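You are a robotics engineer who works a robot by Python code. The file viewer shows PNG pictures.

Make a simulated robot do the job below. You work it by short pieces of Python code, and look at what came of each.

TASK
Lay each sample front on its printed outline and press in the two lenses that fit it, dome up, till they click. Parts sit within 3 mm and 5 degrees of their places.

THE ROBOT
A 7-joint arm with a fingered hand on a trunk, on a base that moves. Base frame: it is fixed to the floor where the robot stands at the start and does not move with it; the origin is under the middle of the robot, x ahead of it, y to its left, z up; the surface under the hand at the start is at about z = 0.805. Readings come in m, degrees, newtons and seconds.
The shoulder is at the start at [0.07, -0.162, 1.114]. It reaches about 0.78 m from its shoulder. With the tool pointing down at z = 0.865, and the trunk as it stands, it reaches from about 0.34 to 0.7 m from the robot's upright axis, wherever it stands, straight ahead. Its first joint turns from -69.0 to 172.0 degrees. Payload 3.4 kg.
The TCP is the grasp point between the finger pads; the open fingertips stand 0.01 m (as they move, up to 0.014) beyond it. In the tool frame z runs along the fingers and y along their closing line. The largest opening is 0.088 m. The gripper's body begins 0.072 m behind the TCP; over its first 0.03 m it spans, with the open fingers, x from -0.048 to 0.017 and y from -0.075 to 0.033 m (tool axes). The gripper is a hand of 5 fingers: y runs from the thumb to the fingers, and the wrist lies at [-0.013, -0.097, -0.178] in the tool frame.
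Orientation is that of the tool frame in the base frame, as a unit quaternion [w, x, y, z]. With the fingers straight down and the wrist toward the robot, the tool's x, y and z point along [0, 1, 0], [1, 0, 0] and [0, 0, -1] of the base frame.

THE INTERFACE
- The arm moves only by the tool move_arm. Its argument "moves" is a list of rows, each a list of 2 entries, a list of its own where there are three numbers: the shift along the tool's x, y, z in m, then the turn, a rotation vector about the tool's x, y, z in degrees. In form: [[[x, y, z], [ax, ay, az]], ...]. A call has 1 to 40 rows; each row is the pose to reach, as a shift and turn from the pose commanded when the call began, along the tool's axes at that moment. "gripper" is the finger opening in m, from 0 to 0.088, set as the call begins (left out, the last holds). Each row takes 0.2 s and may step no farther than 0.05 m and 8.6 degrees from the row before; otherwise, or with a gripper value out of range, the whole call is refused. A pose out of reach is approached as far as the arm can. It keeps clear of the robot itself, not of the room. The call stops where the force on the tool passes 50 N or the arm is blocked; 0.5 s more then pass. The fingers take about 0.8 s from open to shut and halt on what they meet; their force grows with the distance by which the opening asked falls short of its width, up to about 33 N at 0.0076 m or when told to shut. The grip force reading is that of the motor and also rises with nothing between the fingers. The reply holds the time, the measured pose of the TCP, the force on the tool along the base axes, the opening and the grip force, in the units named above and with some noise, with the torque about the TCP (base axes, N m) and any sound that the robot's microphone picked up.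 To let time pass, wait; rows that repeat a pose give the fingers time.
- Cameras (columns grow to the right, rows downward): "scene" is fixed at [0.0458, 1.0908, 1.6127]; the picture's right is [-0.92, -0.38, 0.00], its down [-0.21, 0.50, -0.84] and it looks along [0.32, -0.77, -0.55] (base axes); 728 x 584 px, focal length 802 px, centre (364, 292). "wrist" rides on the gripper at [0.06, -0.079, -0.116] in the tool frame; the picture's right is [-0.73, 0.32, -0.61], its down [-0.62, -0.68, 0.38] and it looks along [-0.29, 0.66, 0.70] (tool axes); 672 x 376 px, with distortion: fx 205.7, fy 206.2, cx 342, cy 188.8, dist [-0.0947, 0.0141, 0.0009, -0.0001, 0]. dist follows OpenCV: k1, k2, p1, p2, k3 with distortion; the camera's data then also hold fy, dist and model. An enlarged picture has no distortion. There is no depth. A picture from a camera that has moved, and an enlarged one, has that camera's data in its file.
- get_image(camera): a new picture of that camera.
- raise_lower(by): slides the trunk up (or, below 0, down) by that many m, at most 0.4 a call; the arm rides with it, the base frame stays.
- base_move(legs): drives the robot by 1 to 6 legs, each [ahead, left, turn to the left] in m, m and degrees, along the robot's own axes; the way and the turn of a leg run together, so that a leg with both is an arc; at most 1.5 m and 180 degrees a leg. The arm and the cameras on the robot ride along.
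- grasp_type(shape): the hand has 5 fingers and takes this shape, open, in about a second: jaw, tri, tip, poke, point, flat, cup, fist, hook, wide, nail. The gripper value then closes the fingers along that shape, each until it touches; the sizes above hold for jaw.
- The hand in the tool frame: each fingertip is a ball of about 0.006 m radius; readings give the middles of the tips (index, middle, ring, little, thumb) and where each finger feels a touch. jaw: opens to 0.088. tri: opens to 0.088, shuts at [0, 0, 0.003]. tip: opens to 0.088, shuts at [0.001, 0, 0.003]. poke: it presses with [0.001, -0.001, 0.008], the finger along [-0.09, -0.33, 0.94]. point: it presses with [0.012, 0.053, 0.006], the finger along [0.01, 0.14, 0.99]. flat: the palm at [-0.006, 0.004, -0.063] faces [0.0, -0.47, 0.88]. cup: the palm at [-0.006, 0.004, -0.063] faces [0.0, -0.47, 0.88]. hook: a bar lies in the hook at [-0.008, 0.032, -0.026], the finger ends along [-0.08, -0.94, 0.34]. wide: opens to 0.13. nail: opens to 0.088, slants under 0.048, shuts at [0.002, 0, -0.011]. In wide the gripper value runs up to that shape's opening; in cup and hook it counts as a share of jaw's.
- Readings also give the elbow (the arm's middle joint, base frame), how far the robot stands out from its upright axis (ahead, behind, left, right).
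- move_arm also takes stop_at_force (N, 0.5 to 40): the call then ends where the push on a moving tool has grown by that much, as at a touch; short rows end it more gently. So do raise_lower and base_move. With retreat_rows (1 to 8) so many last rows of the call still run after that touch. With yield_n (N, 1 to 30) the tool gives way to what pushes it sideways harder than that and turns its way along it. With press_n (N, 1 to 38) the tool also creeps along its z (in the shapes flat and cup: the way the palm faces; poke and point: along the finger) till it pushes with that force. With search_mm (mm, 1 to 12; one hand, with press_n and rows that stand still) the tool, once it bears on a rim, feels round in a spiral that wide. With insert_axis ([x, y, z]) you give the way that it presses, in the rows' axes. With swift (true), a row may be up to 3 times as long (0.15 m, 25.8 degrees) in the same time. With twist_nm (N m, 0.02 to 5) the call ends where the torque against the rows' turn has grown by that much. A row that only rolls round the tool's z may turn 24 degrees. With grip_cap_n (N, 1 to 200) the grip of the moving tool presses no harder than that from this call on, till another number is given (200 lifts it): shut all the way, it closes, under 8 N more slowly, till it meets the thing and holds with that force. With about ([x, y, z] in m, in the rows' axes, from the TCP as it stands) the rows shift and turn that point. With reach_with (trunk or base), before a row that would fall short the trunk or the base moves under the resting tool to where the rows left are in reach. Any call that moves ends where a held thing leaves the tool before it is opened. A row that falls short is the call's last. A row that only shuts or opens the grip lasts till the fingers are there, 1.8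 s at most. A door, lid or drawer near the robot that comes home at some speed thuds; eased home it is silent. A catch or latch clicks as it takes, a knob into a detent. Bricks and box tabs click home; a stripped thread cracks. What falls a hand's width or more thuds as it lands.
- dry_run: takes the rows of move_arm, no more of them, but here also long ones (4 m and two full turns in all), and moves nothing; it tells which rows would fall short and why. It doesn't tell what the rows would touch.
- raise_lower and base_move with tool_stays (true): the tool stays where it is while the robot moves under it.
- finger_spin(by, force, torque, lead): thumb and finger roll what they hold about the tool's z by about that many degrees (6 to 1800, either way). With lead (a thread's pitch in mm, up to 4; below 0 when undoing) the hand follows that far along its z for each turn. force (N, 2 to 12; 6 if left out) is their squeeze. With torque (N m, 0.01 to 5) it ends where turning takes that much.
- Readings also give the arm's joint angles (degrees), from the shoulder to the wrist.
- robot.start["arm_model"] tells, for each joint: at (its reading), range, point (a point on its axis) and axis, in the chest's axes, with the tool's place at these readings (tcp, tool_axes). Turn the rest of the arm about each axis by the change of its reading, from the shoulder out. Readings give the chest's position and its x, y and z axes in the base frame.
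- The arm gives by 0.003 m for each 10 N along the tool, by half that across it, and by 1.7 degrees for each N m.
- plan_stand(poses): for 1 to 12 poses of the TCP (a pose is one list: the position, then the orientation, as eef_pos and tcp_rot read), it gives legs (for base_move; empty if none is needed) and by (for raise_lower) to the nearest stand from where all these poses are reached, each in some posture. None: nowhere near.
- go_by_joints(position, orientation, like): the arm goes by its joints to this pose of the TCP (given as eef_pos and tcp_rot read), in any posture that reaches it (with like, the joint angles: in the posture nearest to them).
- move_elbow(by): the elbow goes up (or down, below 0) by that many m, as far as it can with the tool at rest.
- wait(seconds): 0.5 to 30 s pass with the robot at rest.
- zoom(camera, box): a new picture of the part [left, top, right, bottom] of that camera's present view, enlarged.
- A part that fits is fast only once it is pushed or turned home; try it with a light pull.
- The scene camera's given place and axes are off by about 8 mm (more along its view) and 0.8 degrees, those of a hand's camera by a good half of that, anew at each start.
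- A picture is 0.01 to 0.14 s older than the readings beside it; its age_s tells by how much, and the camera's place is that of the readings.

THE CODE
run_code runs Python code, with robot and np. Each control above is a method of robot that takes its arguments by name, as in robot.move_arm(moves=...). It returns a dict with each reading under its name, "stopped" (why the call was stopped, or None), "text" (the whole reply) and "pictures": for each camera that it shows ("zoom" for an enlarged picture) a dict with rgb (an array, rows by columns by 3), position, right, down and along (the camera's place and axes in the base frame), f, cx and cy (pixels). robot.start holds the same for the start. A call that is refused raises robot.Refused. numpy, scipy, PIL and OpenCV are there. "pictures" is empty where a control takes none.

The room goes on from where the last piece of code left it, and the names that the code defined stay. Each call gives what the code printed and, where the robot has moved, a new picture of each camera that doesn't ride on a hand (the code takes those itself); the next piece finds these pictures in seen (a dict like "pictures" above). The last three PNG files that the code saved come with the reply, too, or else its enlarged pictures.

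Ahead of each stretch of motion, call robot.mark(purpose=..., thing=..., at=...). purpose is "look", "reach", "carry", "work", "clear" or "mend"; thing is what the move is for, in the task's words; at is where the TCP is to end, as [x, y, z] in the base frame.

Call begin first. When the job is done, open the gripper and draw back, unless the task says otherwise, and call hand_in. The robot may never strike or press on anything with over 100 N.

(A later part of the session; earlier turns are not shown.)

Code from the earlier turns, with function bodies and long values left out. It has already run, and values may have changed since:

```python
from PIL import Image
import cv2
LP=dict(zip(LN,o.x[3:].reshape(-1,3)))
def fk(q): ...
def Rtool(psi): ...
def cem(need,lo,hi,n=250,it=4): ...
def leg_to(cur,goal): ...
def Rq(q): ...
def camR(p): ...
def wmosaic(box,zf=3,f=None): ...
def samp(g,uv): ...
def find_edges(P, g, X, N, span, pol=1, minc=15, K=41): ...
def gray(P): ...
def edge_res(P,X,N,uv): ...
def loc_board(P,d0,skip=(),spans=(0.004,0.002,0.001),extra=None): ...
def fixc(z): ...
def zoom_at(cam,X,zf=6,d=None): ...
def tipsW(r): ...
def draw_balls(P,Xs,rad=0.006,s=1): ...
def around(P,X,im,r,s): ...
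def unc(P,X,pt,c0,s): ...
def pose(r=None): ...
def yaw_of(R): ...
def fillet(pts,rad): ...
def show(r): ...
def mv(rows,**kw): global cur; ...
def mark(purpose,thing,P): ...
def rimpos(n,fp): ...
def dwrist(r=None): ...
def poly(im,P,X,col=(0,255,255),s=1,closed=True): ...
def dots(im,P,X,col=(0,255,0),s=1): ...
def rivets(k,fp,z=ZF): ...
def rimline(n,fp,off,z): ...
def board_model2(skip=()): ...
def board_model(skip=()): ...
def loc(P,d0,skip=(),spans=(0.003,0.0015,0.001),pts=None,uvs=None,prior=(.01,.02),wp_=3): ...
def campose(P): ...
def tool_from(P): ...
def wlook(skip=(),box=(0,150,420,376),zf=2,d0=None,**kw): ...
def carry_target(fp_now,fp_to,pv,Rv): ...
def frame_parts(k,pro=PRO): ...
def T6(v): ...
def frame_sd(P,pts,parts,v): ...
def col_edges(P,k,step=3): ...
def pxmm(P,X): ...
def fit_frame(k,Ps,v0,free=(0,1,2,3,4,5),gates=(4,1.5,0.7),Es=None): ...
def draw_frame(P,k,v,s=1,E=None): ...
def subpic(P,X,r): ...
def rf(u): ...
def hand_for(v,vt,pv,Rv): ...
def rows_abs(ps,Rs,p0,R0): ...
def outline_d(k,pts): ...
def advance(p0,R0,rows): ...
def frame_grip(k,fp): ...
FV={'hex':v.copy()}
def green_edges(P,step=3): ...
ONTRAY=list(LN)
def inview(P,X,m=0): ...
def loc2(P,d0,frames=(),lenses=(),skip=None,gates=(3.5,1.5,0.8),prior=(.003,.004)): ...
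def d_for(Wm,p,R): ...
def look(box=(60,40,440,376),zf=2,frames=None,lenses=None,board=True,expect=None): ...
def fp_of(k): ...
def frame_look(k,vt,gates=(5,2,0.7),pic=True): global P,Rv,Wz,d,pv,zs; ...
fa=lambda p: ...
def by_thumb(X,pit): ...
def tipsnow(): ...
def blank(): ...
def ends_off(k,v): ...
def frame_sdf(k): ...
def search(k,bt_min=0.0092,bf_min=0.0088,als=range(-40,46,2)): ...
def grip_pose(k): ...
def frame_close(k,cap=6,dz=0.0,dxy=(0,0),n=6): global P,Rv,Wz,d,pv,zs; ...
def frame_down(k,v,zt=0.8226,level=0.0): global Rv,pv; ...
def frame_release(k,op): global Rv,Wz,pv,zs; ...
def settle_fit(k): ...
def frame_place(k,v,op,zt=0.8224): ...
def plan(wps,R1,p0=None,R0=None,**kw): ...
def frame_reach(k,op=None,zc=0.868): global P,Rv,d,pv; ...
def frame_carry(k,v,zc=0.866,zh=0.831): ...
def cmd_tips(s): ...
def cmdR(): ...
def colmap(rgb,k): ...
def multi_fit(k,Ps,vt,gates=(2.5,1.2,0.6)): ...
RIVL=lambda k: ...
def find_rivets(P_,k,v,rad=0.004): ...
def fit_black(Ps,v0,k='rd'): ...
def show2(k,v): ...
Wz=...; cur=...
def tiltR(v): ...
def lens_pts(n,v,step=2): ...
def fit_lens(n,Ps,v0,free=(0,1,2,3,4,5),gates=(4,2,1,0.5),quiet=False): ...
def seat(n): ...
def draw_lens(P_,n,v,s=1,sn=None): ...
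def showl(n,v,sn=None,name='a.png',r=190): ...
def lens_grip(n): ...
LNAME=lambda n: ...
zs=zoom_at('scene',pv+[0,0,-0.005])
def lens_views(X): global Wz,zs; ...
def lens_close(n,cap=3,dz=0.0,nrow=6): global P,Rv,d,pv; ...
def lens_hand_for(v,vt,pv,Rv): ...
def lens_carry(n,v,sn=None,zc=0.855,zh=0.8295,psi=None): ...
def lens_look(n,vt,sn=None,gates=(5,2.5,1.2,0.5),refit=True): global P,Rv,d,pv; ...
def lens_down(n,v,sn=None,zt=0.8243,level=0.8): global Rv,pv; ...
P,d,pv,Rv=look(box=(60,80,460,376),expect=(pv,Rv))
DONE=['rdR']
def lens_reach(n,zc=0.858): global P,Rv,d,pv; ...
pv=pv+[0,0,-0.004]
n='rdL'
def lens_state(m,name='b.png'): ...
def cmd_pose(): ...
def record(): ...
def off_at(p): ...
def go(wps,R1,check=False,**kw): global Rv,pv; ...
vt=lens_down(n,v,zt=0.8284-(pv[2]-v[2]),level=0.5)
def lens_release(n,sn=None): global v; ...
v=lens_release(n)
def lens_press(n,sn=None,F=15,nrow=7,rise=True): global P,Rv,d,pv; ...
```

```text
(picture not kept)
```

```python
def lens_fetch(n,sn=None):
    global v
    if not lens_reach(n): print('CHECK reach');return False
    record()
    v=lens_close(n)
    if cur['stopped'] or cur['gripper_force']<1.5 or np.abs(v[4:]).max()>np.radians(6): print('CHECK grip');showl(n,v);return False
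    return lens_bring(n,sn)
def lens_bring(n,sn=None):
    global v
    vt=lens_carry(n,v,sn,zh=0.8345-(pv[2]-v[2]))
    if vt is None or cur['stopped']: print('CHECK carry');return False
    v=lens_look(n,vt,sn);record()
    if abs(pv[2]-v[2]-0.0035)>0.003: print('CHECK hold');showl(n,v,sn or n);return False
    vt=lens_down(n,v,sn,zt=0.8284-(pv[2]-v[2]),level=0.5);v=lens_look(n,vt,sn,gates=(2.5,1.2,0.5));showl(n,v,sn or n)
    return True
n='sqL';print(lens_fetch(n));lens_state('rdL')
```

```text
t=152.5 map p=[0.4668 0.0222 0.8244] yaw=-19.95 tilt=[-0.03 -0.16] F=[0.4, 0.3, -0.6] gap=0.0562 gf=0.0 stopped=None
   tips [[7.1, 32.4, 2.2], [-6.7, 32.7, 2.1], [-0.8, -34.0, 3.5]] q [78.5, 39.1, -90.7, 71.9, 49.9, -60.0, 65.3]
   > joints allow a turn about the tool's z of: [60.0, -70.0]
vision p=[0.4652 0.0228 0.8271] yaw=-19.90 tilt=[-0.13 -0.22] n=[521, 81, 17, 85, 88, 63, 82] e=0.48 minus reading [-1.6  0.6  2.7] minus expected [-0.3 -0.2  1.6]
   width 0.0413 to go [ 0.3  0.2 -4.6]
   true minus commanded [-1.5  1.6  3.5] [0.11 0.32 0.33]
t=154.2 map p=[0.4678 0.0211 0.8192] yaw=-20.52 tilt=[-0.24 -0.86] F=[0.3, 0.1, 0.6] gap=0.038 gf=3.2 stopped=None
   tips [[8.2, 23.0, 2.5], [-6.3, 22.7, 3.7], [0.9, -26.9, 2.0]] q [77.9, 38.8, -90.8, 71.8, 48.4, -59.7, 66.7]
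   > mean force: [-0.14, 0.22, 0.02]
   > touch: [[0.0076, 0.0188, 0.0026], [-0.0074, 0.0184, 0.0029], -, -, [-0.0005, -0.0221, 0.0029]]
   > joints allow a turn about the tool's z of: [60.0, -70.0]
vision p=[0.4659 0.0228 0.8222] yaw=-20.44 tilt=[-0.33 -0.68] n=[528, 15, 81, 86, 51, 56] e=0.46 minus reading [-1.9  1.7  3. ] minus expected [ 0.4 -0.2 -0.3]
lens sqL: xyz=[0.4638 0.0239 0.8198] yaw,tilt=[-20.    1.8  -0.5] n=[161, 286] med=0.05mm
   moved [-1.7  0.9  0.8] tips over lens mid [-0.  -0.7 -0.1]
t=158.0 map p=[0.3768 0.3737 0.8332] yaw=0.00 tilt=[-0.08 -0.89] F=[0.3, -0.9, -0.1] gap=0.0366 gf=2.7 stopped=None
   tips [[7.3, 22.7, 3.6], [-6.3, 22.7, 3.7], [1.4, -28.1, 3.4]] q [86.1, 1.4, -103.8, 79.3, 49.2, -71.4, 89.8]
   > touch: [[0.0068, 0.019, 0.0046], [-0.0071, 0.018, 0.0022], -, -, [-0.0002, -0.0234, 0.0026]]
   > joints allow a turn about the tool's z of: [50.0, -110.0]
vision p=[0.3766 0.3747 0.8371] yaw=-0.04 tilt=[ 0.22 -0.84] n=[127, 18, 58, 106, 303, 82] e=0.48 minus reading [-0.2  1.   3.9] minus expected [-0.5  1.6  2.6]
lens sqL: xyz=[0.3747 0.375  0.8331] yaw,tilt=[-0.6 -0.5 -0.6] n=[234, 276] med=0.07mm
   front moved [0.2 0.1] [272, 326]
   lens off seat mm [-0.2  1.4] yaw -0.7
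   true minus commanded [-0.8  0.8  4.8] [ 0.28 -0.07  0.21]
t=159.0 map p=[0.3777 0.3731 0.8256] yaw=0.49 tilt=[ 0.41 -0.24] F=[0.8, 1.0, 2.1] gap=0.0368 gf=2.8 stopped=None
   tips [[7.3, 22.7, 3.6], [-6.3, 22.7, 3.7], [1.4, -28.1, 3.4]] q [85.1, 1.8, -103.9, 78.5, 49.0, -70.1, 88.9]
   > touch: [[0.0068, 0.0177, 0.004], [-0.0085, 0.0199, 0.0072], -, -, [-0.0005, -0.0233, 0.0031]]
   > joints allow a turn about the tool's z of: [50.0, -100.0]
vision p=[0.3775 0.3732 0.8292] yaw=0.50 tilt=[ 0.55 -0.25] n=[109, 50, 114, 312, 11] e=0.47 minus reading [-0.2  0.1  3.6] minus expected [ 0.6 -0.1  0.8]
lens sqL: xyz=[0.375  0.3738 0.8262] yaw,tilt=[-0.2 -0.2  0.2] n=[231, 249] med=0.04mm
   front moved [-0.  -0.1] [268, 272]
   lens off seat mm [0.1 0.3] yaw -0.5
True
at 159 s; pictures: scene, a.png, b.png
```

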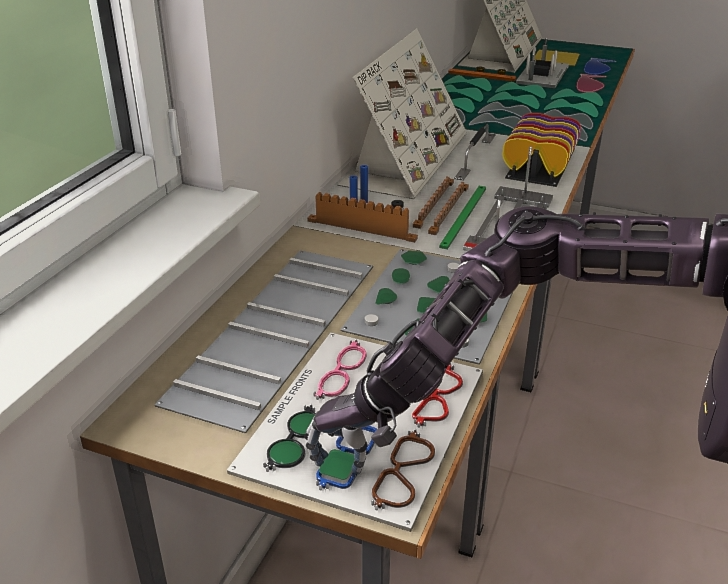

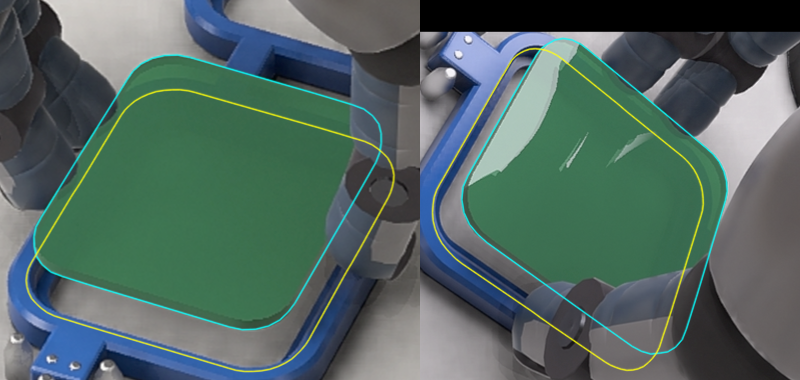

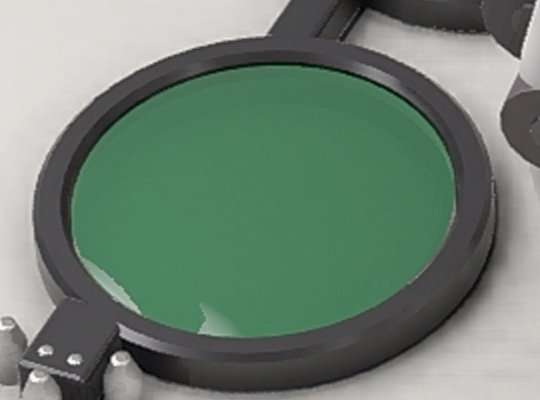

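```python
import inspect
def lens_release2(n,sn=None):
    global v,pv,Rv
    sn=sn or n;w=lens_grip(n)[2];s_=seat(sn);R1=Rtool(yaw_of(Rv))
    rows=rows_abs([pv,pv+[0,0,0.0008],np.r_[pv[:2],0.8335],np.r_[s_[:2],0.8345]],[Rv,Rv,Rv,R1],pv,Rv)
    mv(rows,gripper=float(w+0.012));pv,Rv=advance(pv,Rv,rows)
    v0=np.r_[s_[:2],0.8175,s_[2],0,0];lens_views(v0[:3]);v=fit_lens(n,[zs,Wz],v0,gates=(3,1.5,0.6))
    print('   lens off seat mm',((v[:2]-s_[:2])*1000).round(1),'yaw',round(np.degrees(v[3]-s_[2]),1))
    a_=around(zs,v0[:3],cv2.resize(zs['rgb'],None,fx=2,fy=2,interpolation=cv2.INTER_CUBIC),260,2)[70:-70];b_=around(Wz,v0[:3],cv2.resize(Wz['rgb'],None,fx=1.15,fy=1.15,interpolation=cv2.INTER_CUBIC),190,1.15)
    Image.fromarray((255*(np.hstack([a_,b_])/255)**0.7).astype(np.uint8)).save('a.png');return v
v=lens_release(n)
```

```text
t=160.2 map p=[0.3769 0.3713 0.8248] yaw=0.49 tilt=[ 0.41 -0.24] F=[0.3, -0.5, 0.4] gap=0.0551 gf=0.0 stopped=None
   tips [[7.0, 32.5, 3.8], [-7.0, 33.0, 2.2], [-0.3, -33.7, 3.1]] q [85.0, 1.8, -104.0, 78.5, 49.0, -70.1, 88.9]
   > mean force: [0.22, 0.07, 1.23]
   > joints allow a turn about the tool's z of: [50.0, -100.0]
lens sqL: xyz=[0.3756 0.3741 0.818 ] yaw,tilt=[-0.4  1.5 -0.3] n=[287, 314] med=0.09mm
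   lens off seat mm [0.7 0.6] yaw -0.6
at 160 s; pictures: scene, a.png
```

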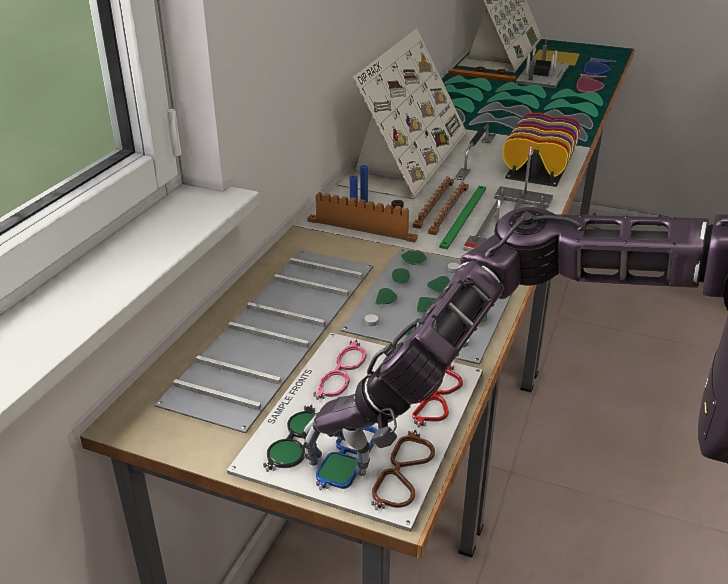

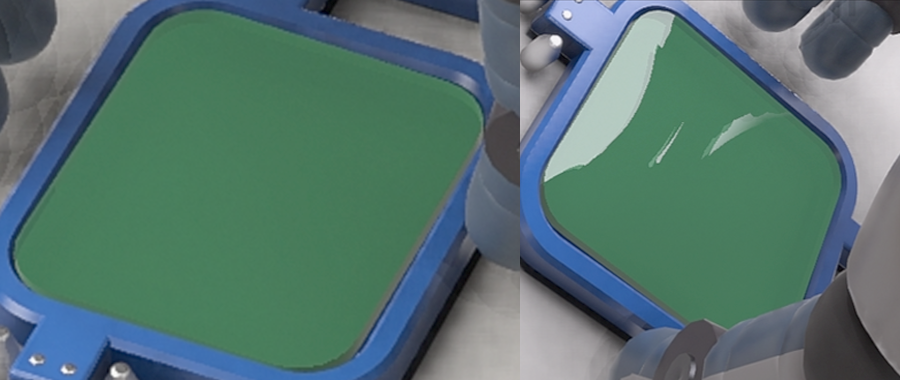

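```python
ok=lens_press(n);lens_state(n)
```

```text
t=161.3 map p=[0.375  0.3719 0.83  ] yaw=0.49 tilt=[-0.16 -0.32] F=[0.0, -0.2, 0.0] gap=0.0291 gf=0.2 stopped=None
   tips [[6.6, 21.6, 4.7], [-7.7, 19.2, 4.3], [1.7, -23.0, 3.1]] q [85.6, 1.8, -103.6, 79.4, 49.4, -71.3, 89.0]
   > joints allow a turn about the tool's z of: [50.0, -110.0]
t=163.5 map p=[0.3782 0.3731 0.8234] yaw=0.40 tilt=[ 0.33 -1.13] F=[5.5, 0.9, 14.4] gap=0.0057 gf=9.8 stopped=None
   tips [[6.9, 5.2, 2.1], [-7.3, 3.3, 1.2], [1.2, -1.5, -0.1]] q [84.6, 1.5, -103.8, 78.5, 47.8, -70.5, 89.4]
   > mean force: [3.63, 0.91, 11.64]
   > touch: [[0.0052, 0.0061, 0.008], -, -, -, -]
   > joints allow a turn about the tool's z of: [50.0, -110.0]
   > heard: snap
SNAPPED ['rdR', 'rdL', 'sqL']
at 163 s; pictures: scene, b.png
```

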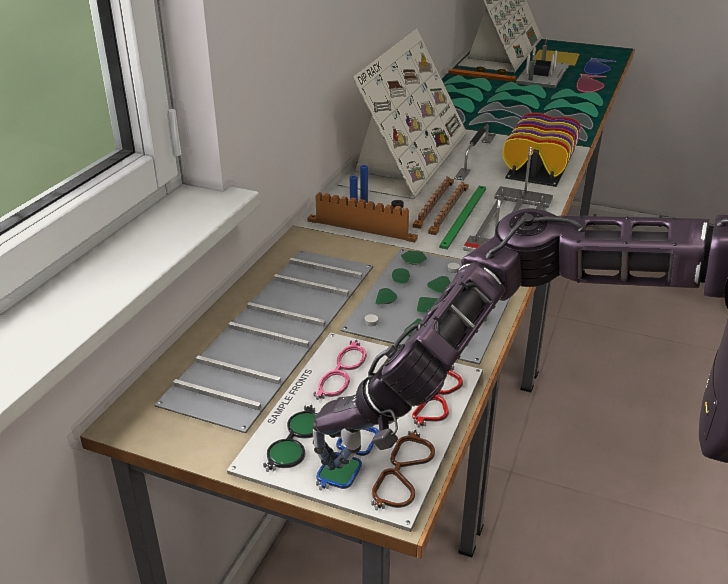

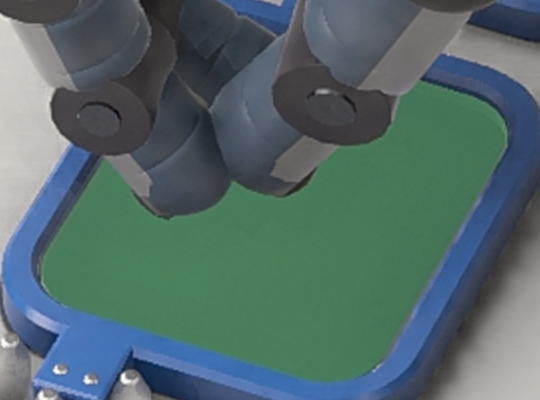

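```python
n='sqR';ok=lens_fetch(n);print(ok)
```

```text
t=167.5 map p=[ 0.3852 -0.0551  0.823 ] yaw=11.61 tilt=[ 0.32 -0.7 ] F=[0.1, 0.3, -0.8] gap=0.055 gf=0.1 stopped=None
   tips [[6.1, 32.8, 2.4], [-7.4, 34.2, 3.2], [0.0, -34.5, 3.0]] q [93.1, 60.9, -115.8, 86.2, 78.5, -30.9, 22.6]
   > joints allow a turn about the tool's z of: [120.0, 0.0]
vision p=[ 0.3847 -0.052   0.8255] yaw=11.63 tilt=[ 0.3  -0.92] n=[21, 26, 76, 81, 56, 135, 0] e=0.27 minus reading [-0.5  3.1  2.4] minus expected [ 1.  -0.8 -0. ]
   width 0.0413 to go [-1.   0.8 -3. ]
   true minus commanded [-0.6  1.7  2.8] [ 0.18 -0.34 -0.23]
t=169.2 map p=[ 0.3848 -0.0535  0.8202] yaw=12.02 tilt=[ 0.09 -0.07] F=[0.4, -0.8, 0.0] gap=0.0376 gf=3.0 stopped=None
   tips [[8.3, 22.9, 3.2], [-6.4, 24.4, 3.5], [0.2, -28.2, 2.5]] q [92.8, 60.7, -115.9, 86.0, 79.2, -30.9, 21.6]
   > mean force: [0.15, -0.07, 0.16]
   > touch: [[0.0088, 0.0184, 0.0024], [-0.0072, 0.0203, 0.0031], -, -, [0.0002, -0.0227, 0.0036]]
   > joints allow a turn about the tool's z of: [120.0, 0.0]
vision p=[ 0.3833 -0.0512  0.8225] yaw=12.10 tilt=[ 0.16 -0.42] n=[21, 20, 76, 60, 138, 0] e=0.23 minus reading [-1.5  2.3  2.3] minus expected [-0.4  0.  -0. ]
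lens sqR: xyz=[ 0.3814 -0.0521  0.8192] yaw,tilt=[12.7 -0.9  0.2] n=[198, 299] med=0.07mm
   moved [-2.3 -0.9  0.2] tips over lens mid [0.6 0.1 0.4]
t=172.7 map p=[0.3777 0.3068 0.8304] yaw=-0.16 tilt=[ 0.24 -0.57] F=[0.1, -0.2, 0.0] gap=0.0375 gf=2.7 stopped=None
   tips [[8.3, 22.9, 3.2], [-6.6, 23.0, 3.0], [0.2, -28.2, 2.5]] q [88.2, 13.2, -106.4, 90.2, 48.4, -68.9, 90.9]
   > touch: [[0.0076, 0.0197, 0.0026], [-0.0074, 0.0187, 0.003], -, -, [-0.0006, -0.023, 0.0031]]
   > joints allow a turn about the tool's z of: [70.0, -50.0]
vision p=[0.3769 0.3062 0.8335] yaw=-0.22 tilt=[ 0.43 -0.63] n=[207, 12, 78, 69, 139, 556, 291] e=0.46 minus reading [-0.8 -0.6  3.2] minus expected [-0.3 -1.2 -1. ]
lens sqR: xyz=[0.3751 0.3055 0.8295] yaw,tilt=[ 0.7 -1.5 -0.3] n=[214, 255] med=0.05mm
   front moved [-1.2 -0.1] [252, 173]
   lens off seat mm [ 1.2 -1.2] yaw 0.9
   true minus commanded [-1.2 -0.4  2.9] [ 0.37 -0.2   0.09]
t=173.5 map p=[0.3771 0.3082 0.827 ] yaw=-1.13 tilt=[ 0.89 -0.41] F=[-0.1, -0.6, -0.2] gap=0.0375 gf=3.3 stopped=None
   tips [[8.3, 22.9, 3.2], [-6.6, 23.0, 3.0], [0.2, -28.2, 2.5]] q [87.5, 12.8, -106.2, 89.5, 48.2, -69.1, 91.8]
   > touch: [[0.0081, 0.0187, 0.0026], [-0.0066, 0.0195, 0.0024], -, -, [-0.0004, -0.0228, 0.0033]]
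   > joints allow a turn about the tool's z of: [70.0, -50.0]
vision p=[0.3768 0.3081 0.8294] yaw=-1.24 tilt=[ 0.9  -0.33] n=[186, 78, 68, 145, 500, 257] e=0.43 minus reading [-0.3 -0.1  2.3] minus expected [1.  0.7 1. ]
lens sqR: xyz=[0.3747 0.3079 0.8259] yaw,tilt=[-0.5 -1.   0.2] n=[211, 249] med=0.06mm
   front moved [-0. -0.] [291, 163]
   lens off seat mm [0.7 1.2] yaw -0.3
True
at 174 s; pictures: scene, a.png
```

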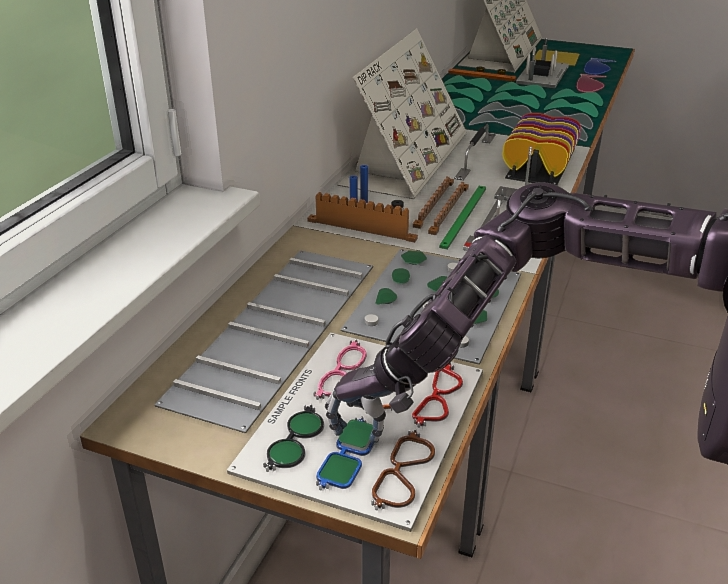

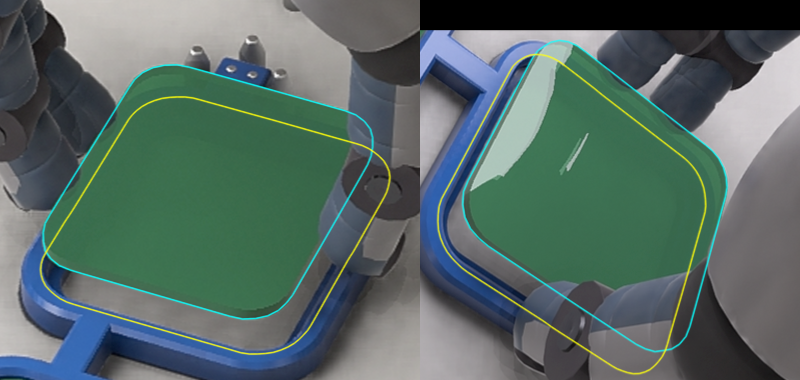

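```python
def lens_nudge(n,sn=None,zT=0.8286,gain=0.85):
    global pv,Rv,v
    sn=sn or n;s_=seat(sn);va=v.copy();va[:2]+=gain*(s_[:2]-v[:2]);va[2]+=min(0,zT-pv[2])
    if n[:2]!='rd': va[3]+=gain*(s_[2]-v[3])
    h=lens_hand_for(v,va,pv,Rv);rows=rows_abs([h[0]],[h[1]],pv,Rv);mv(rows);pv,Rv=advance(pv,Rv,rows)
    v=lens_look(n,va,sn,gates=(2.5,1.2,0.5));showl(n,v,sn)
lens_nudge(n)
```

```text
t=174.6 map p=[0.376  0.3093 0.8252] yaw=-1.13 tilt=[ 0.73 -0.41] F=[0.8, 1.1, 0.7] gap=0.0375 gf=3.0 stopped=None
   tips [[8.3, 22.9, 3.2], [-7.2, 23.4, 3.2], [0.2, -28.2, 2.5]] q [87.4, 12.9, -106.3, 89.7, 47.9, -69.1, 92.0]
   > touch: [[0.0079, 0.0185, 0.0034], [-0.0086, 0.0211, 0.0068], -, -, [-0.0007, -0.0232, 0.0029]]
   > joints allow a turn about the tool's z of: [70.0, -50.0]
vision p=[0.3761 0.3078 0.8287] yaw=-1.23 tilt=[ 0.89 -0.43] n=[197, 81, 69, 150, 505, 261] e=0.42 minus reading [ 0.1 -1.5  3.4] minus expected [-0.   0.7  0.1]
lens sqR: xyz=[0.374  0.3076 0.8252] yaw,tilt=[-0.4 -1.1  0.1] n=[206, 249] med=0.07mm
   front moved [0. 0.] [297, 167]
   lens off seat mm [0.1 0.9] yaw -0.2
at 175 s; pictures: scene, a.png
```

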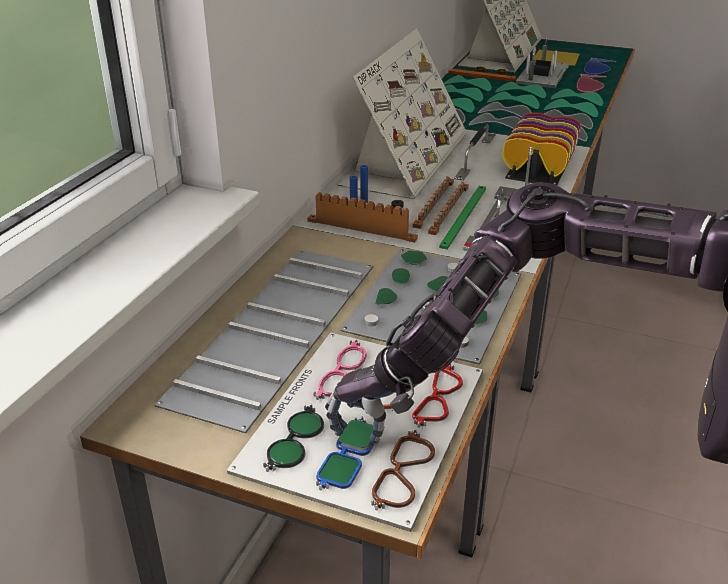

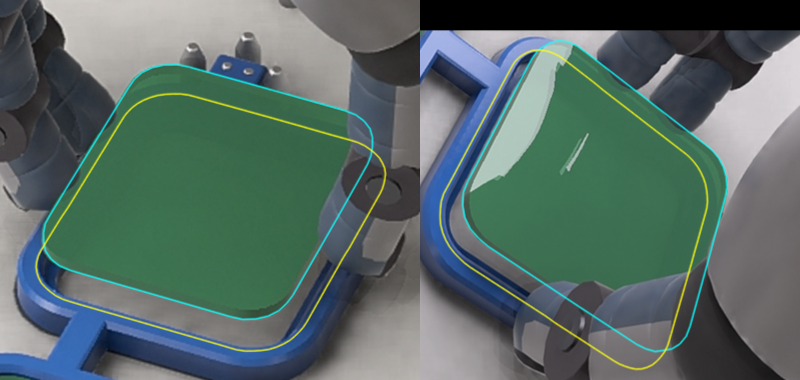

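```python
v=lens_release2(n)
```

```text
t=176.5 map p=[0.374  0.3063 0.831 ] yaw=-0.97 tilt=[0. 0.] F=[-0.1, -0.4, -0.9] gap=0.055 gf=0.1 stopped=None
   tips [[8.7, 32.6, 3.5], [-7.3, 32.7, 4.1], [0.6, -33.8, 3.5]] q [88.1, 13.0, -106.0, 90.4, 49.1, -70.2, 91.0]
   > joints allow a turn about the tool's z of: [70.0, -50.0]
lens sqR: xyz=[0.3755 0.305  0.8162] yaw,tilt=[ 0.7  1.2 -0.9] n=[270, 142] med=0.09mm
   lens off seat mm [ 1.6 -1.7] yaw 0.9
at 176 s; pictures: scene, a.png
```

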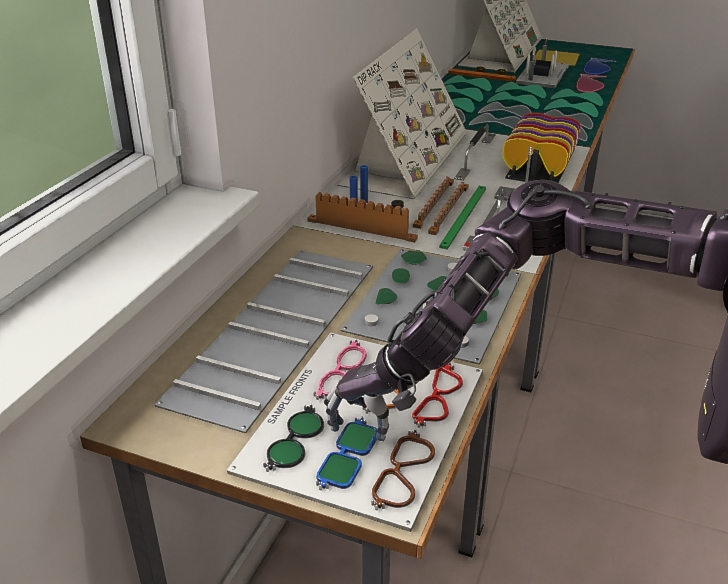

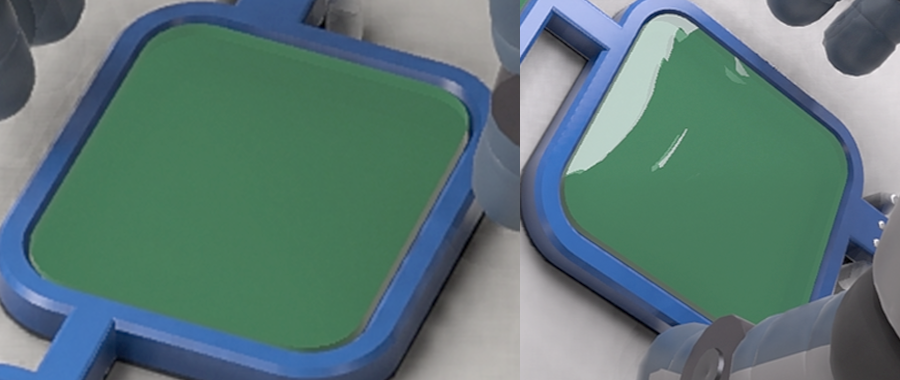

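```python
ok=lens_press(n,rise=False,nrow=9);lens_state(n)
```

```text
t=180.4 map p=[0.3745 0.307  0.8262] yaw=-0.97 tilt=[ 0.32 -0.49] F=[-1.0, -0.7, 3.8] gap=0.0036 gf=0.1 stopped=stopped in row 9: the held thing left the tool; the commanded pose is now the measured one
   tips [[7.6, 6.8, 3.0], [-6.5, 7.0, 3.4], [-0.1, -7.8, 2.2]] q [87.1, 13.0, -105.8, 90.0, 47.6, -69.7, 91.4]
   > mean force: [0.38, -0.92, 11.24]
   > touch: [[0.0053, 0.0081, 0.0103], -, -, -, [0.0025, -0.0107, 0.0106]]
   > joints allow a turn about the tool's z of: [70.0, -50.0]
   > heard: snap
   > stopped in row 9: the held thing left the tool; the commanded pose is now the measured one
SNAPPED ['rdR', 'rdL', 'sqL', 'sqR']
at 180 s; pictures: scene, b.png
```

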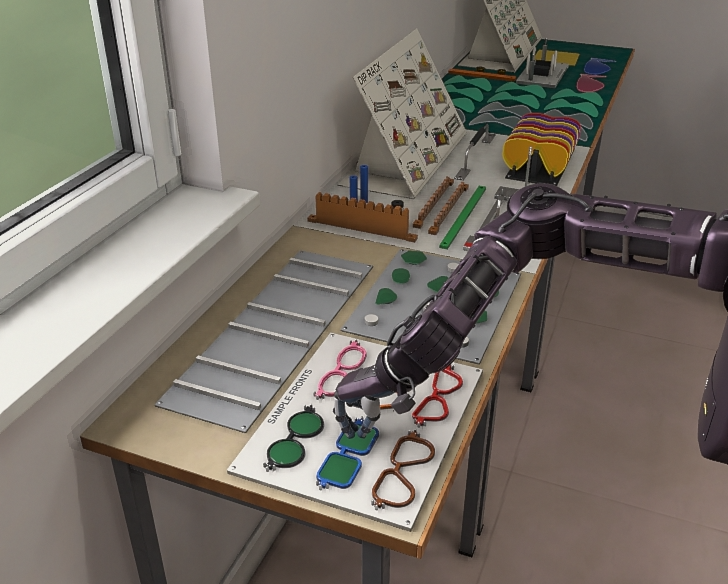

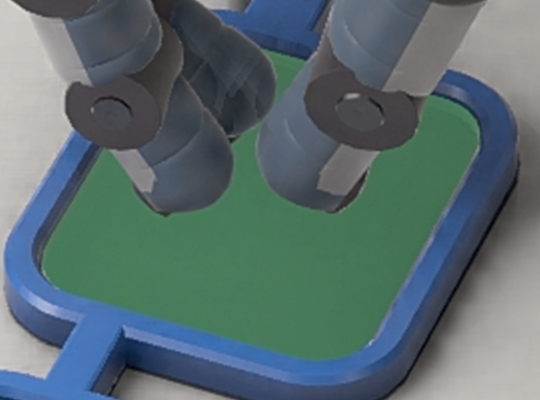

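```python
n='aviL'
for m in ONTRAY:
    tg,R1,w=lens_grip(m);print(m,tg.round(4),round(np.degrees(yaw_of(R1)),1),round(w,4),'lens yaw',round(np.degrees(LP[m][2]),1),'seat',seat(m)[:2].round(4),round(np.degrees(seat(m)[2]),1))
```

```text
catL [ 0.4638 -0.0502  0.8225] 11.6 0.0356 lens yaw 21.6 seat [0.2953 0.2075] -0.2
ovL [ 0.4647 -0.1262  0.8225] 18.6 0.0333 lens yaw 18.6 seat [0.4562 0.2061] -0.3
hexL [ 0.4647 -0.2007  0.8225] -20.3 0.0456 lens yaw -20.3 seat [0.3738 0.2057] -0.1
catR [0.3787 0.0257 0.8225] -14.0 0.0356 lens yaw -24.0 seat [0.2951 0.1361] -0.2
aviL [ 0.3844 -0.1187  0.8225] -27.3 0.0468 lens yaw -25.3 seat [0.2937 0.3785] -0.2
hexR [ 0.3023 -0.051   0.8225] 14.8 0.0456 lens yaw 14.8 seat [0.3736 0.135 ] -0.1
aviR [ 0.3022 -0.1329  0.8225] 19.9 0.0468 lens yaw 17.9 seat [0.2935 0.3024] -0.2
ovR [ 0.298  -0.2038  0.8225] -25.4 0.0333 lens yaw -25.4 seat [0.4559 0.1355] -0.3
at 180 s; pictures: none, as the robot has not moved
```

```python
n='aviL';ok=lens_fetch(n);print(ok)
```

```text
t=184.7 map p=[ 0.3852 -0.1226  0.824 ] yaw=-27.33 tilt=[-0.37 -0.49] F=[0.3, 0.0, -0.4] gap=0.063 gf=0.0 stopped=None
   tips [[7.1, 36.6, 4.1], [-6.6, 35.8, 3.1], [0.6, -36.9, 2.6]] q [91.5, 61.6, -112.7, 86.4, 53.5, -49.9, 71.7]
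   > joints allow a turn about the tool's z of: [80.0, -30.0]
vision p=[ 0.3843 -0.1194  0.8252] yaw=-27.20 tilt=[-0.28 -0.74] n=[95, 59, 10, 83, 98, 81, 0] e=0.27 minus reading [-0.9  3.2  1.2] minus expected [-0.1 -0.8 -0.3]
   width 0.0468 to go [ 0.1  0.8 -2.7]
   true minus commanded [-1.2  1.8  2.2] [ 0.01 -0.22  0.15]
t=186.4 map p=[ 0.3871 -0.1204  0.8202] yaw=-27.33 tilt=[-0.37 -0.49] F=[0.0, 0.2, -0.3] gap=0.043 gf=2.6 stopped=None
   tips [[8.2, 24.8, 2.7], [-7.5, 25.0, 2.3], [-0.2, -31.7, 1.9]] q [91.1, 61.3, -112.7, 86.2, 53.2, -49.7, 72.1]
   > mean force: [-0.06, -0.1, 0.07]
   > touch: [[0.0081, 0.0197, 0.0033], [-0.0063, 0.0197, 0.0033], -, -, [-0.0003, -0.0268, 0.002]]
   > joints allow a turn about the tool's z of: [80.0, -30.0]
vision p=[ 0.3848 -0.1186  0.8224] yaw=-27.18 tilt=[-0.35 -0.84] n=[96, 59, 10, 96, 81, 0] e=0.23 minus reading [-2.3  1.8  2.1] minus expected [ 0.4  0.1 -0.1]
lens aviL: xyz=[ 0.3827 -0.1219  0.8196] yaw,tilt=[-25.4   0.4  -0.4] n=[154, 245] med=0.06mm
   moved [-2.4  1.6  0.6] tips over lens mid [0.3 0.8 0.4]
t=191.1 map p=[0.295  0.3828 0.8306] yaw=-1.78 tilt=[-0.09 -0.89] F=[-0.5, -0.1, -0.2] gap=0.0434 gf=3.1 stopped=None
   tips [[6.3, 23.7, 4.6], [-8.5, 23.7, 3.9], [-0.7, -33.1, 2.3]] q [95.3, -1.8, -115.0, 97.6, 53.4, -75.4, 113.1]
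   > touch: [[0.0073, 0.0199, 0.0029], [-0.0086, 0.0196, 0.0029], -, -, [-0.0004, -0.0274, 0.0029]]
   > joints allow a turn about the tool's z of: [50.0, -60.0]
vision p=[0.2955 0.3827 0.8338] yaw=-1.92 tilt=[ 0.04 -0.9 ] n=[12, 98, 40, 46, 109, 48] e=0.33 minus reading [ 0.5 -0.1  3.1] minus expected [ 1.3  0.3 -0.7]
lens aviL: xyz=[0.2944 0.3785 0.8305] yaw,tilt=[-0.5  0.7 -0.2] n=[273, 226] med=0.09mm
   front moved [ 0.1 -0. ] [249, 310]
   lens off seat mm [0.5 0. ] yaw -0.4
   true minus commanded [0.4 0.3 3.4] [0.01 0.03 0.06]
t=191.9 map p=[0.2945 0.3824 0.8256] yaw=-1.78 tilt=[-0.1  -1.05] F=[-0.5, -0.8, 0.7] gap=0.0434 gf=3.2 stopped=None
   tips [[6.3, 23.7, 4.6], [-8.6, 24.0, 3.2], [-0.7, -33.1, 2.3]] q [94.1, -1.5, -114.2, 97.5, 52.4, -76.4, 112.6]
   > touch: [[0.0069, 0.0198, 0.0029], [-0.0092, 0.0209, 0.005], -, -, [0.0005, -0.028, 0.0023]]
   > joints allow a turn about the tool's z of: [50.0, -60.0]
vision p=[0.2948 0.3831 0.8286] yaw=-1.88 tilt=[ 0.11 -0.94] n=[97, 48, 48, 112, 39] e=0.39 minus reading [0.3 0.7 2.9] minus expected [-0.2  0.3  0.2]
lens aviL: xyz=[0.2936 0.3789 0.8255] yaw,tilt=[-0.2  0.8 -0.2] n=[273, 219] med=0.07mm
   front moved [-0. -0.] [220, 318]
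   lens off seat mm [-0.3  0.5] yaw -0.1
True
at 192 s; pictures: scene, a.png
```

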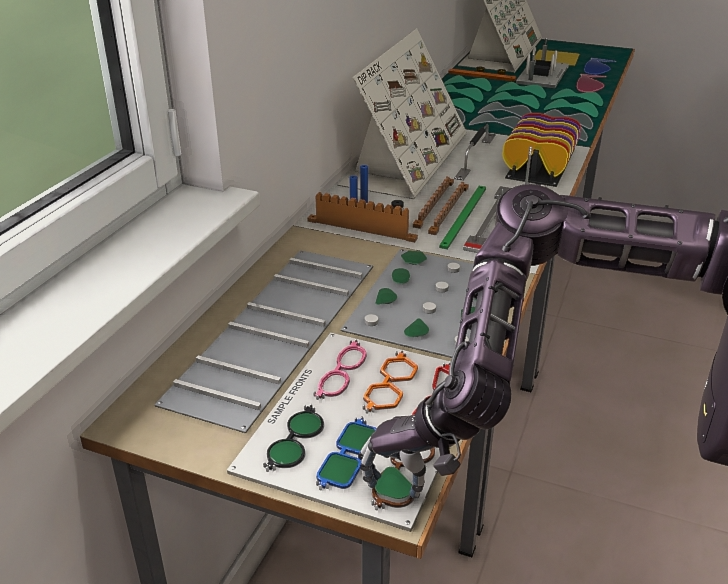

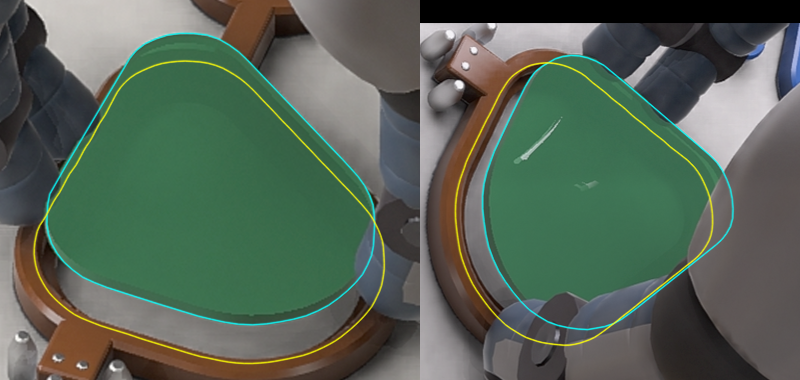

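```python
v=lens_release(n)
```

```text
t=193.5 map p=[0.2941 0.3824 0.8252] yaw=-1.78 tilt=[-0.09 -0.89] F=[0.5, 0.9, 0.2] gap=0.0611 gf=0.0 stopped=None
   tips [[7.2, 36.6, 3.9], [-7.7, 35.8, 4.1], [0.0, -36.0, 2.8]] q [94.0, -1.6, -114.2, 97.5, 52.4, -76.4, 112.6]
   > mean force: [0.0, -0.09, 0.3]
   > joints allow a turn about the tool's z of: [50.0, -60.0]
lens aviL: xyz=[0.2942 0.379  0.8185] yaw,tilt=[-0.2  0.2 -0.2] n=[306, 287] med=0.09mm
   lens off seat mm [0.4 0.5] yaw -0.1
at 193 s; pictures: scene, a.png
```

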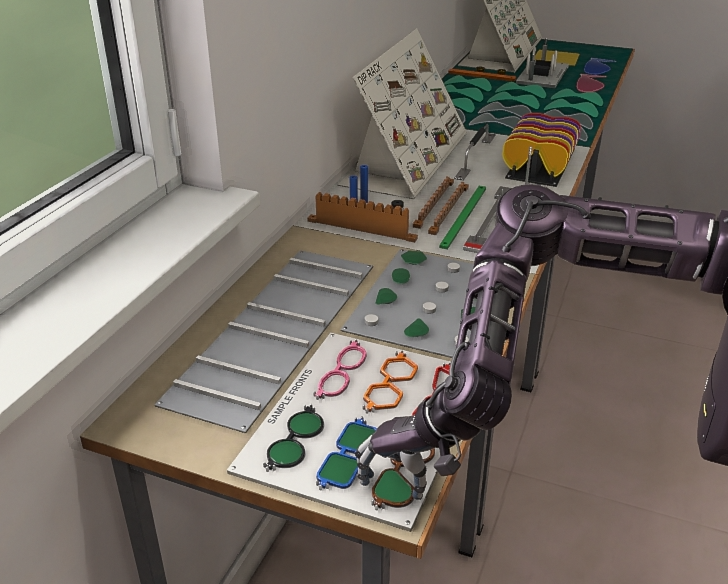

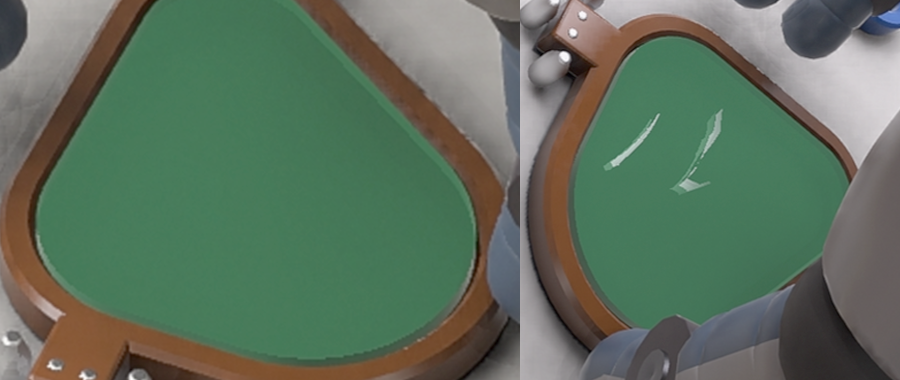

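```python
ok=lens_press(n);lens_state(n)
```

```text
t=194.6 map p=[0.2935 0.378  0.83  ] yaw=-1.30 tilt=[-0.32  0.  ] F=[-0.3, -0.3, 0.0] gap=0.0335 gf=0.0 stopped=None
   tips [[7.1, 23.8, 3.9], [-7.7, 18.5, 4.5], [0.1, -25.0, 3.4]] q [95.9, -0.7, -114.8, 98.5, 54.6, -75.0, 111.8]
   > joints allow a turn about the tool's z of: [50.0, -60.0]
t=196.8 map p=[0.2962 0.3792 0.8252] yaw=-1.38 tilt=[ 0.08 -0.41] F=[3.8, 1.9, 13.2] gap=0.0047 gf=0.0 stopped=None
   tips [[5.4, 4.2, 1.7], [-7.4, 2.5, 1.2], [-0.3, -3.1, -0.5]] q [94.8, -1.0, -115.0, 97.7, 53.1, -74.8, 112.2]
   > mean force: [1.37, 0.56, 11.63]
   > touch: [[0.0028, 0.0045, 0.0068], -, -, -, -]
   > joints allow a turn about the tool's z of: [50.0, -60.0]
   > heard: snap
SNAPPED ['rdR', 'rdL', 'sqL', 'sqR', 'aviL']
at 197 s; pictures: scene, b.png
```

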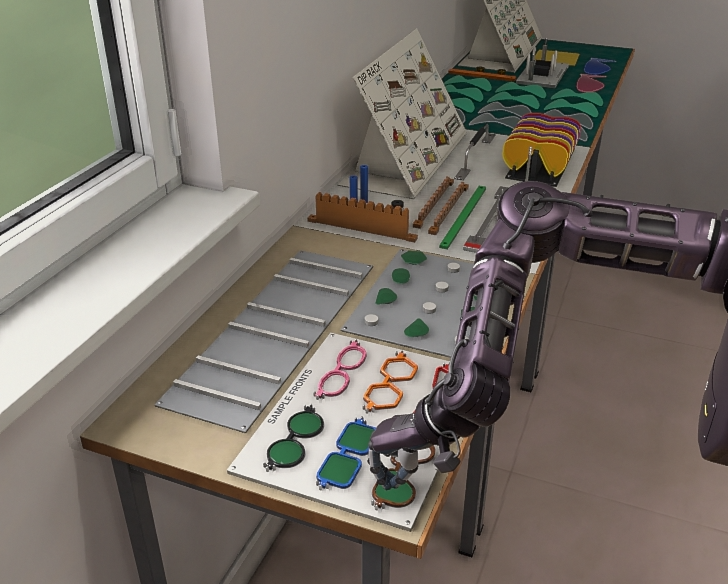

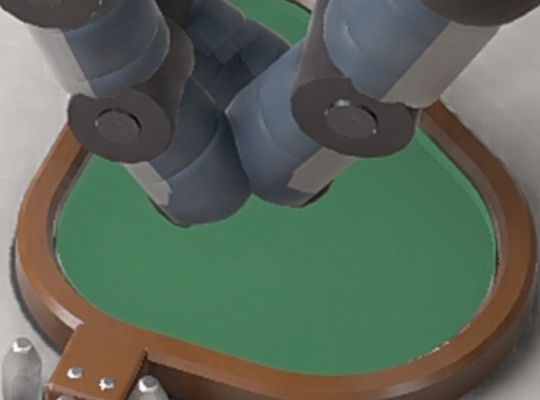

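```python
n='aviR';ok=lens_fetch(n);print(ok)
```

```text
t=201.2 map p=[ 0.3029 -0.135   0.8236] yaw=19.79 tilt=[ 0.34 -0.52] F=[0.0, 0.2, -0.5] gap=0.0617 gf=0.0 stopped=None
   tips [[7.5, 35.7, 3.9], [-6.8, 36.0, 3.3], [-0.5, -37.4, 3.0]] q [100.2, 78.4, -122.9, 90.6, 103.0, -30.3, -16.6]
   > joints allow a turn about the tool's z of: [0.0, -70.0]
vision p=[ 0.3023 -0.1327  0.8259] yaw=20.01 tilt=[ 0.54 -0.65] n=[34, 13, 45, 82, 94, 72, 0] e=0.28 minus reading [-0.6  2.3  2.3] minus expected [0.1 0.2 0.4]
   width 0.0468 to go [-0.1 -0.2 -3.4]
   true minus commanded [-0.8  2.7  2.7] [ 0.35 -0.06  0.12]
t=202.8 map p=[ 0.3036 -0.1344  0.8206] yaw=19.79 tilt=[ 0.02 -0.57] F=[-0.2, -1.4, -0.1] gap=0.0431 gf=3.3 stopped=None
   tips [[8.0, 27.4, 3.7], [-6.6, 26.9, 2.9], [0.4, -30.5, 1.9]] q [99.8, 78.3, -123.1, 90.6, 102.2, -29.5, -16.2]
   > mean force: [-0.09, 0.12, 0.02]
   > touch: [[0.0071, 0.0213, 0.0043], [-0.006, 0.0216, 0.0036], -, -, [0.0001, -0.0243, 0.0013]]
   > joints allow a turn about the tool's z of: [0.0, -70.0]
vision p=[ 0.3024 -0.1332  0.8227] yaw=20.10 tilt=[ 0.24 -0.73] n=[35, 15, 45, 85, 72, 0] e=0.27 minus reading [-1.2  1.2  2.1] minus expected [ 0.2 -0.3  0.2]
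lens aviR: xyz=[ 0.3027 -0.1288  0.8189] yaw,tilt=[16.9 -1.3 -0.3] n=[190, 281] med=0.08mm
   moved [-0.7 -0.7 -0. ] tips over lens mid [0.6 1.  1.2]
t=206.7 map p=[0.294  0.2987 0.83  ] yaw=3.24 tilt=[ 0.26 -0.72] F=[-0.4, -0.6, -0.3] gap=0.0437 gf=2.4 stopped=None
   tips [[7.5, 26.5, 3.3], [-8.8, 25.4, 3.1], [1.0, -29.2, 2.8]] q [98.9, 13.7, -120.2, 112.3, 46.7, -69.1, 111.3]
   > touch: [[0.0078, 0.0217, 0.0029], [-0.0069, 0.0223, 0.0034], -, -, [-0.0013, -0.0252, 0.0027]]
   > joints allow a turn about the tool's z of: [100.0, -60.0]
vision p=[0.2929 0.2978 0.8335] yaw=3.45 tilt=[ 0.45 -0.81] n=[34, 180, 79, 129, 129, 218] e=0.37 minus reading [-1.1 -0.9  3.4] minus expected [ 0.8 -0.5 -1. ]
lens aviR: xyz=[0.2951 0.3023 0.8293] yaw,tilt=[ 0.1  1.7 -0.3] n=[256, 228] med=0.08mm
   front moved [-0.5 -0.1] [241, 99]
   lens off seat mm [2.  0.1] yaw 0.2
   true minus commanded [ 0.9 -0.1  2.5] [ 0.44 -0.05  0.37]
t=207.8 map p=[0.2905 0.2967 0.8258] yaw=2.59 tilt=[-0.88 -0.43] F=[0.3, 0.1, -0.1] gap=0.0431 gf=3.0 stopped=None
   tips [[6.9, 27.2, 3.5], [-7.0, 27.2, 3.4], [-0.5, -30.5, 1.6]] q [98.4, 13.0, -120.5, 112.3, 46.9, -70.5, 111.8]
   > touch: [[0.0064, 0.0231, 0.0022], [-0.0072, 0.0222, 0.0029], -, -, [0.0005, -0.0247, 0.0021]]
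   > joints allow a turn about the tool's z of: [90.0, -60.0]
vision p=[0.2889 0.2966 0.8292] yaw=3.02 tilt=[-0.58 -0.69] n=[22, 155, 95, 136, 130, 200] e=0.41 minus reading [-1.6 -0.1  3.4] minus expected [-2.  -1.2  0.7]
lens aviR: xyz=[0.2919 0.3012 0.8247] yaw,tilt=[-1.2 -1.6  0.3] n=[261, 207] med=0.08mm
   front moved [-0.1 -0. ] [271, 68]
   lens off seat mm [-1.1 -1. ] yaw -1.1
True
at 208 s; pictures: scene, a.png
```

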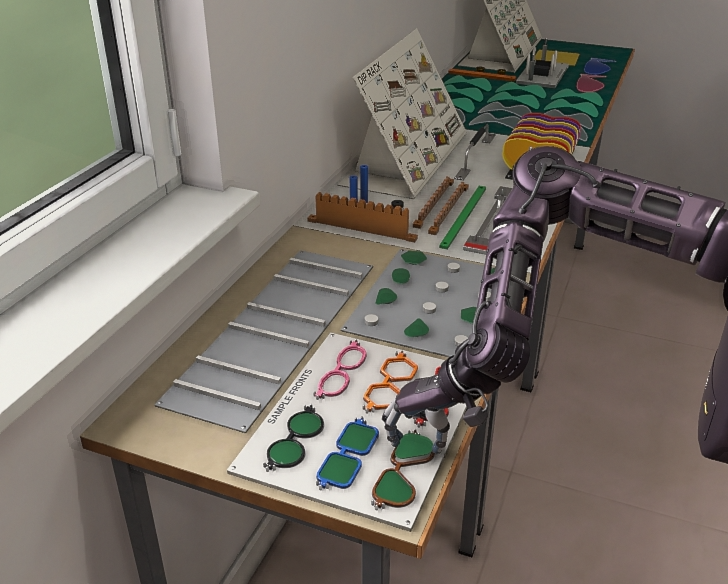

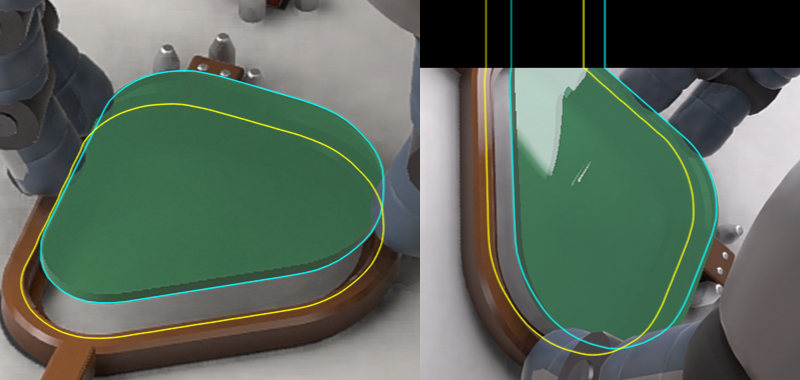

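```python
for i in range(2):
    v=lens_look(n,v,gates=(2.5,1.2,0.5))
print(seat(n),FV['avi']);blank()
```

```text
vision p=[0.2889 0.2965 0.8293] yaw=3.03 tilt=[-0.55 -0.67] n=[23, 147, 96, 128, 134, 198] e=0.41 minus reading [-1.6 -0.2  3.4] minus expected [-0.1 -0.   0.1]
lens aviR: xyz=[0.292  0.301  0.8246] yaw,tilt=[-1.1 -1.6  0.1] n=[268, 207] med=0.07mm
   front moved [-0. -0.] [268, 69]
   lens off seat mm [-1.1 -1.1] yaw -0.9
vision p=[0.2889 0.2966 0.8292] yaw=3.02 tilt=[-0.59 -0.69] n=[22, 148, 87, 148, 126, 208] e=0.39 minus reading [-1.6 -0.1  3.4] minus expected [ 0.   0.1 -0.1]
lens aviR: xyz=[0.2919 0.3012 0.8247] yaw,tilt=[-1.2 -1.6  0.4] n=[261, 204] med=0.08mm
   front moved [0. 0.] [270, 69]
   lens off seat mm [-1.2 -0.9] yaw -1.0
[ 0.29306932  0.30217505 -0.00286719] [ 0.30195502  0.34023959  0.81300704 -0.00286719  0.          0.        ]
at 208 s; pictures: n.png
```

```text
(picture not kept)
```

```python
lens_nudge(n,gain=0.9)
```

```text
t=208.4 map p=[0.2907 0.2972 0.8254] yaw=3.65 tilt=[-0.72 -0.43] F=[-0.6, 0.3, -0.4] gap=0.0438 gf=3.3 stopped=None
   tips [[6.9, 27.2, 3.5], [-7.0, 27.2, 3.4], [-0.5, -30.5, 1.6]] q [98.3, 13.2, -120.6, 112.0, 46.5, -69.5, 110.9]
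   > touch: [[0.0067, 0.0222, 0.0031], [-0.0066, 0.0226, 0.0044], -, -, [-0.0004, -0.0246, 0.0017]]
   > joints allow a turn about the tool's z of: [100.0, -60.0]
vision p=[0.2901 0.2972 0.8281] yaw=4.09 tilt=[-0.5  -0.71] n=[26, 160, 102, 122, 127, 161] e=0.38 minus reading [-0.6 -0.   2.6] minus expected [ 0.1 -0.2 -0.5]
lens aviR: xyz=[0.2929 0.3019 0.8238] yaw,tilt=[-0.4 -2.2  0.5] n=[260, 208] med=0.08mm
   front moved [0. 0.] [270, 58]
   lens off seat mm [-0.2 -0.3] yaw -0.2
at 208 s; pictures: scene, a.png
```

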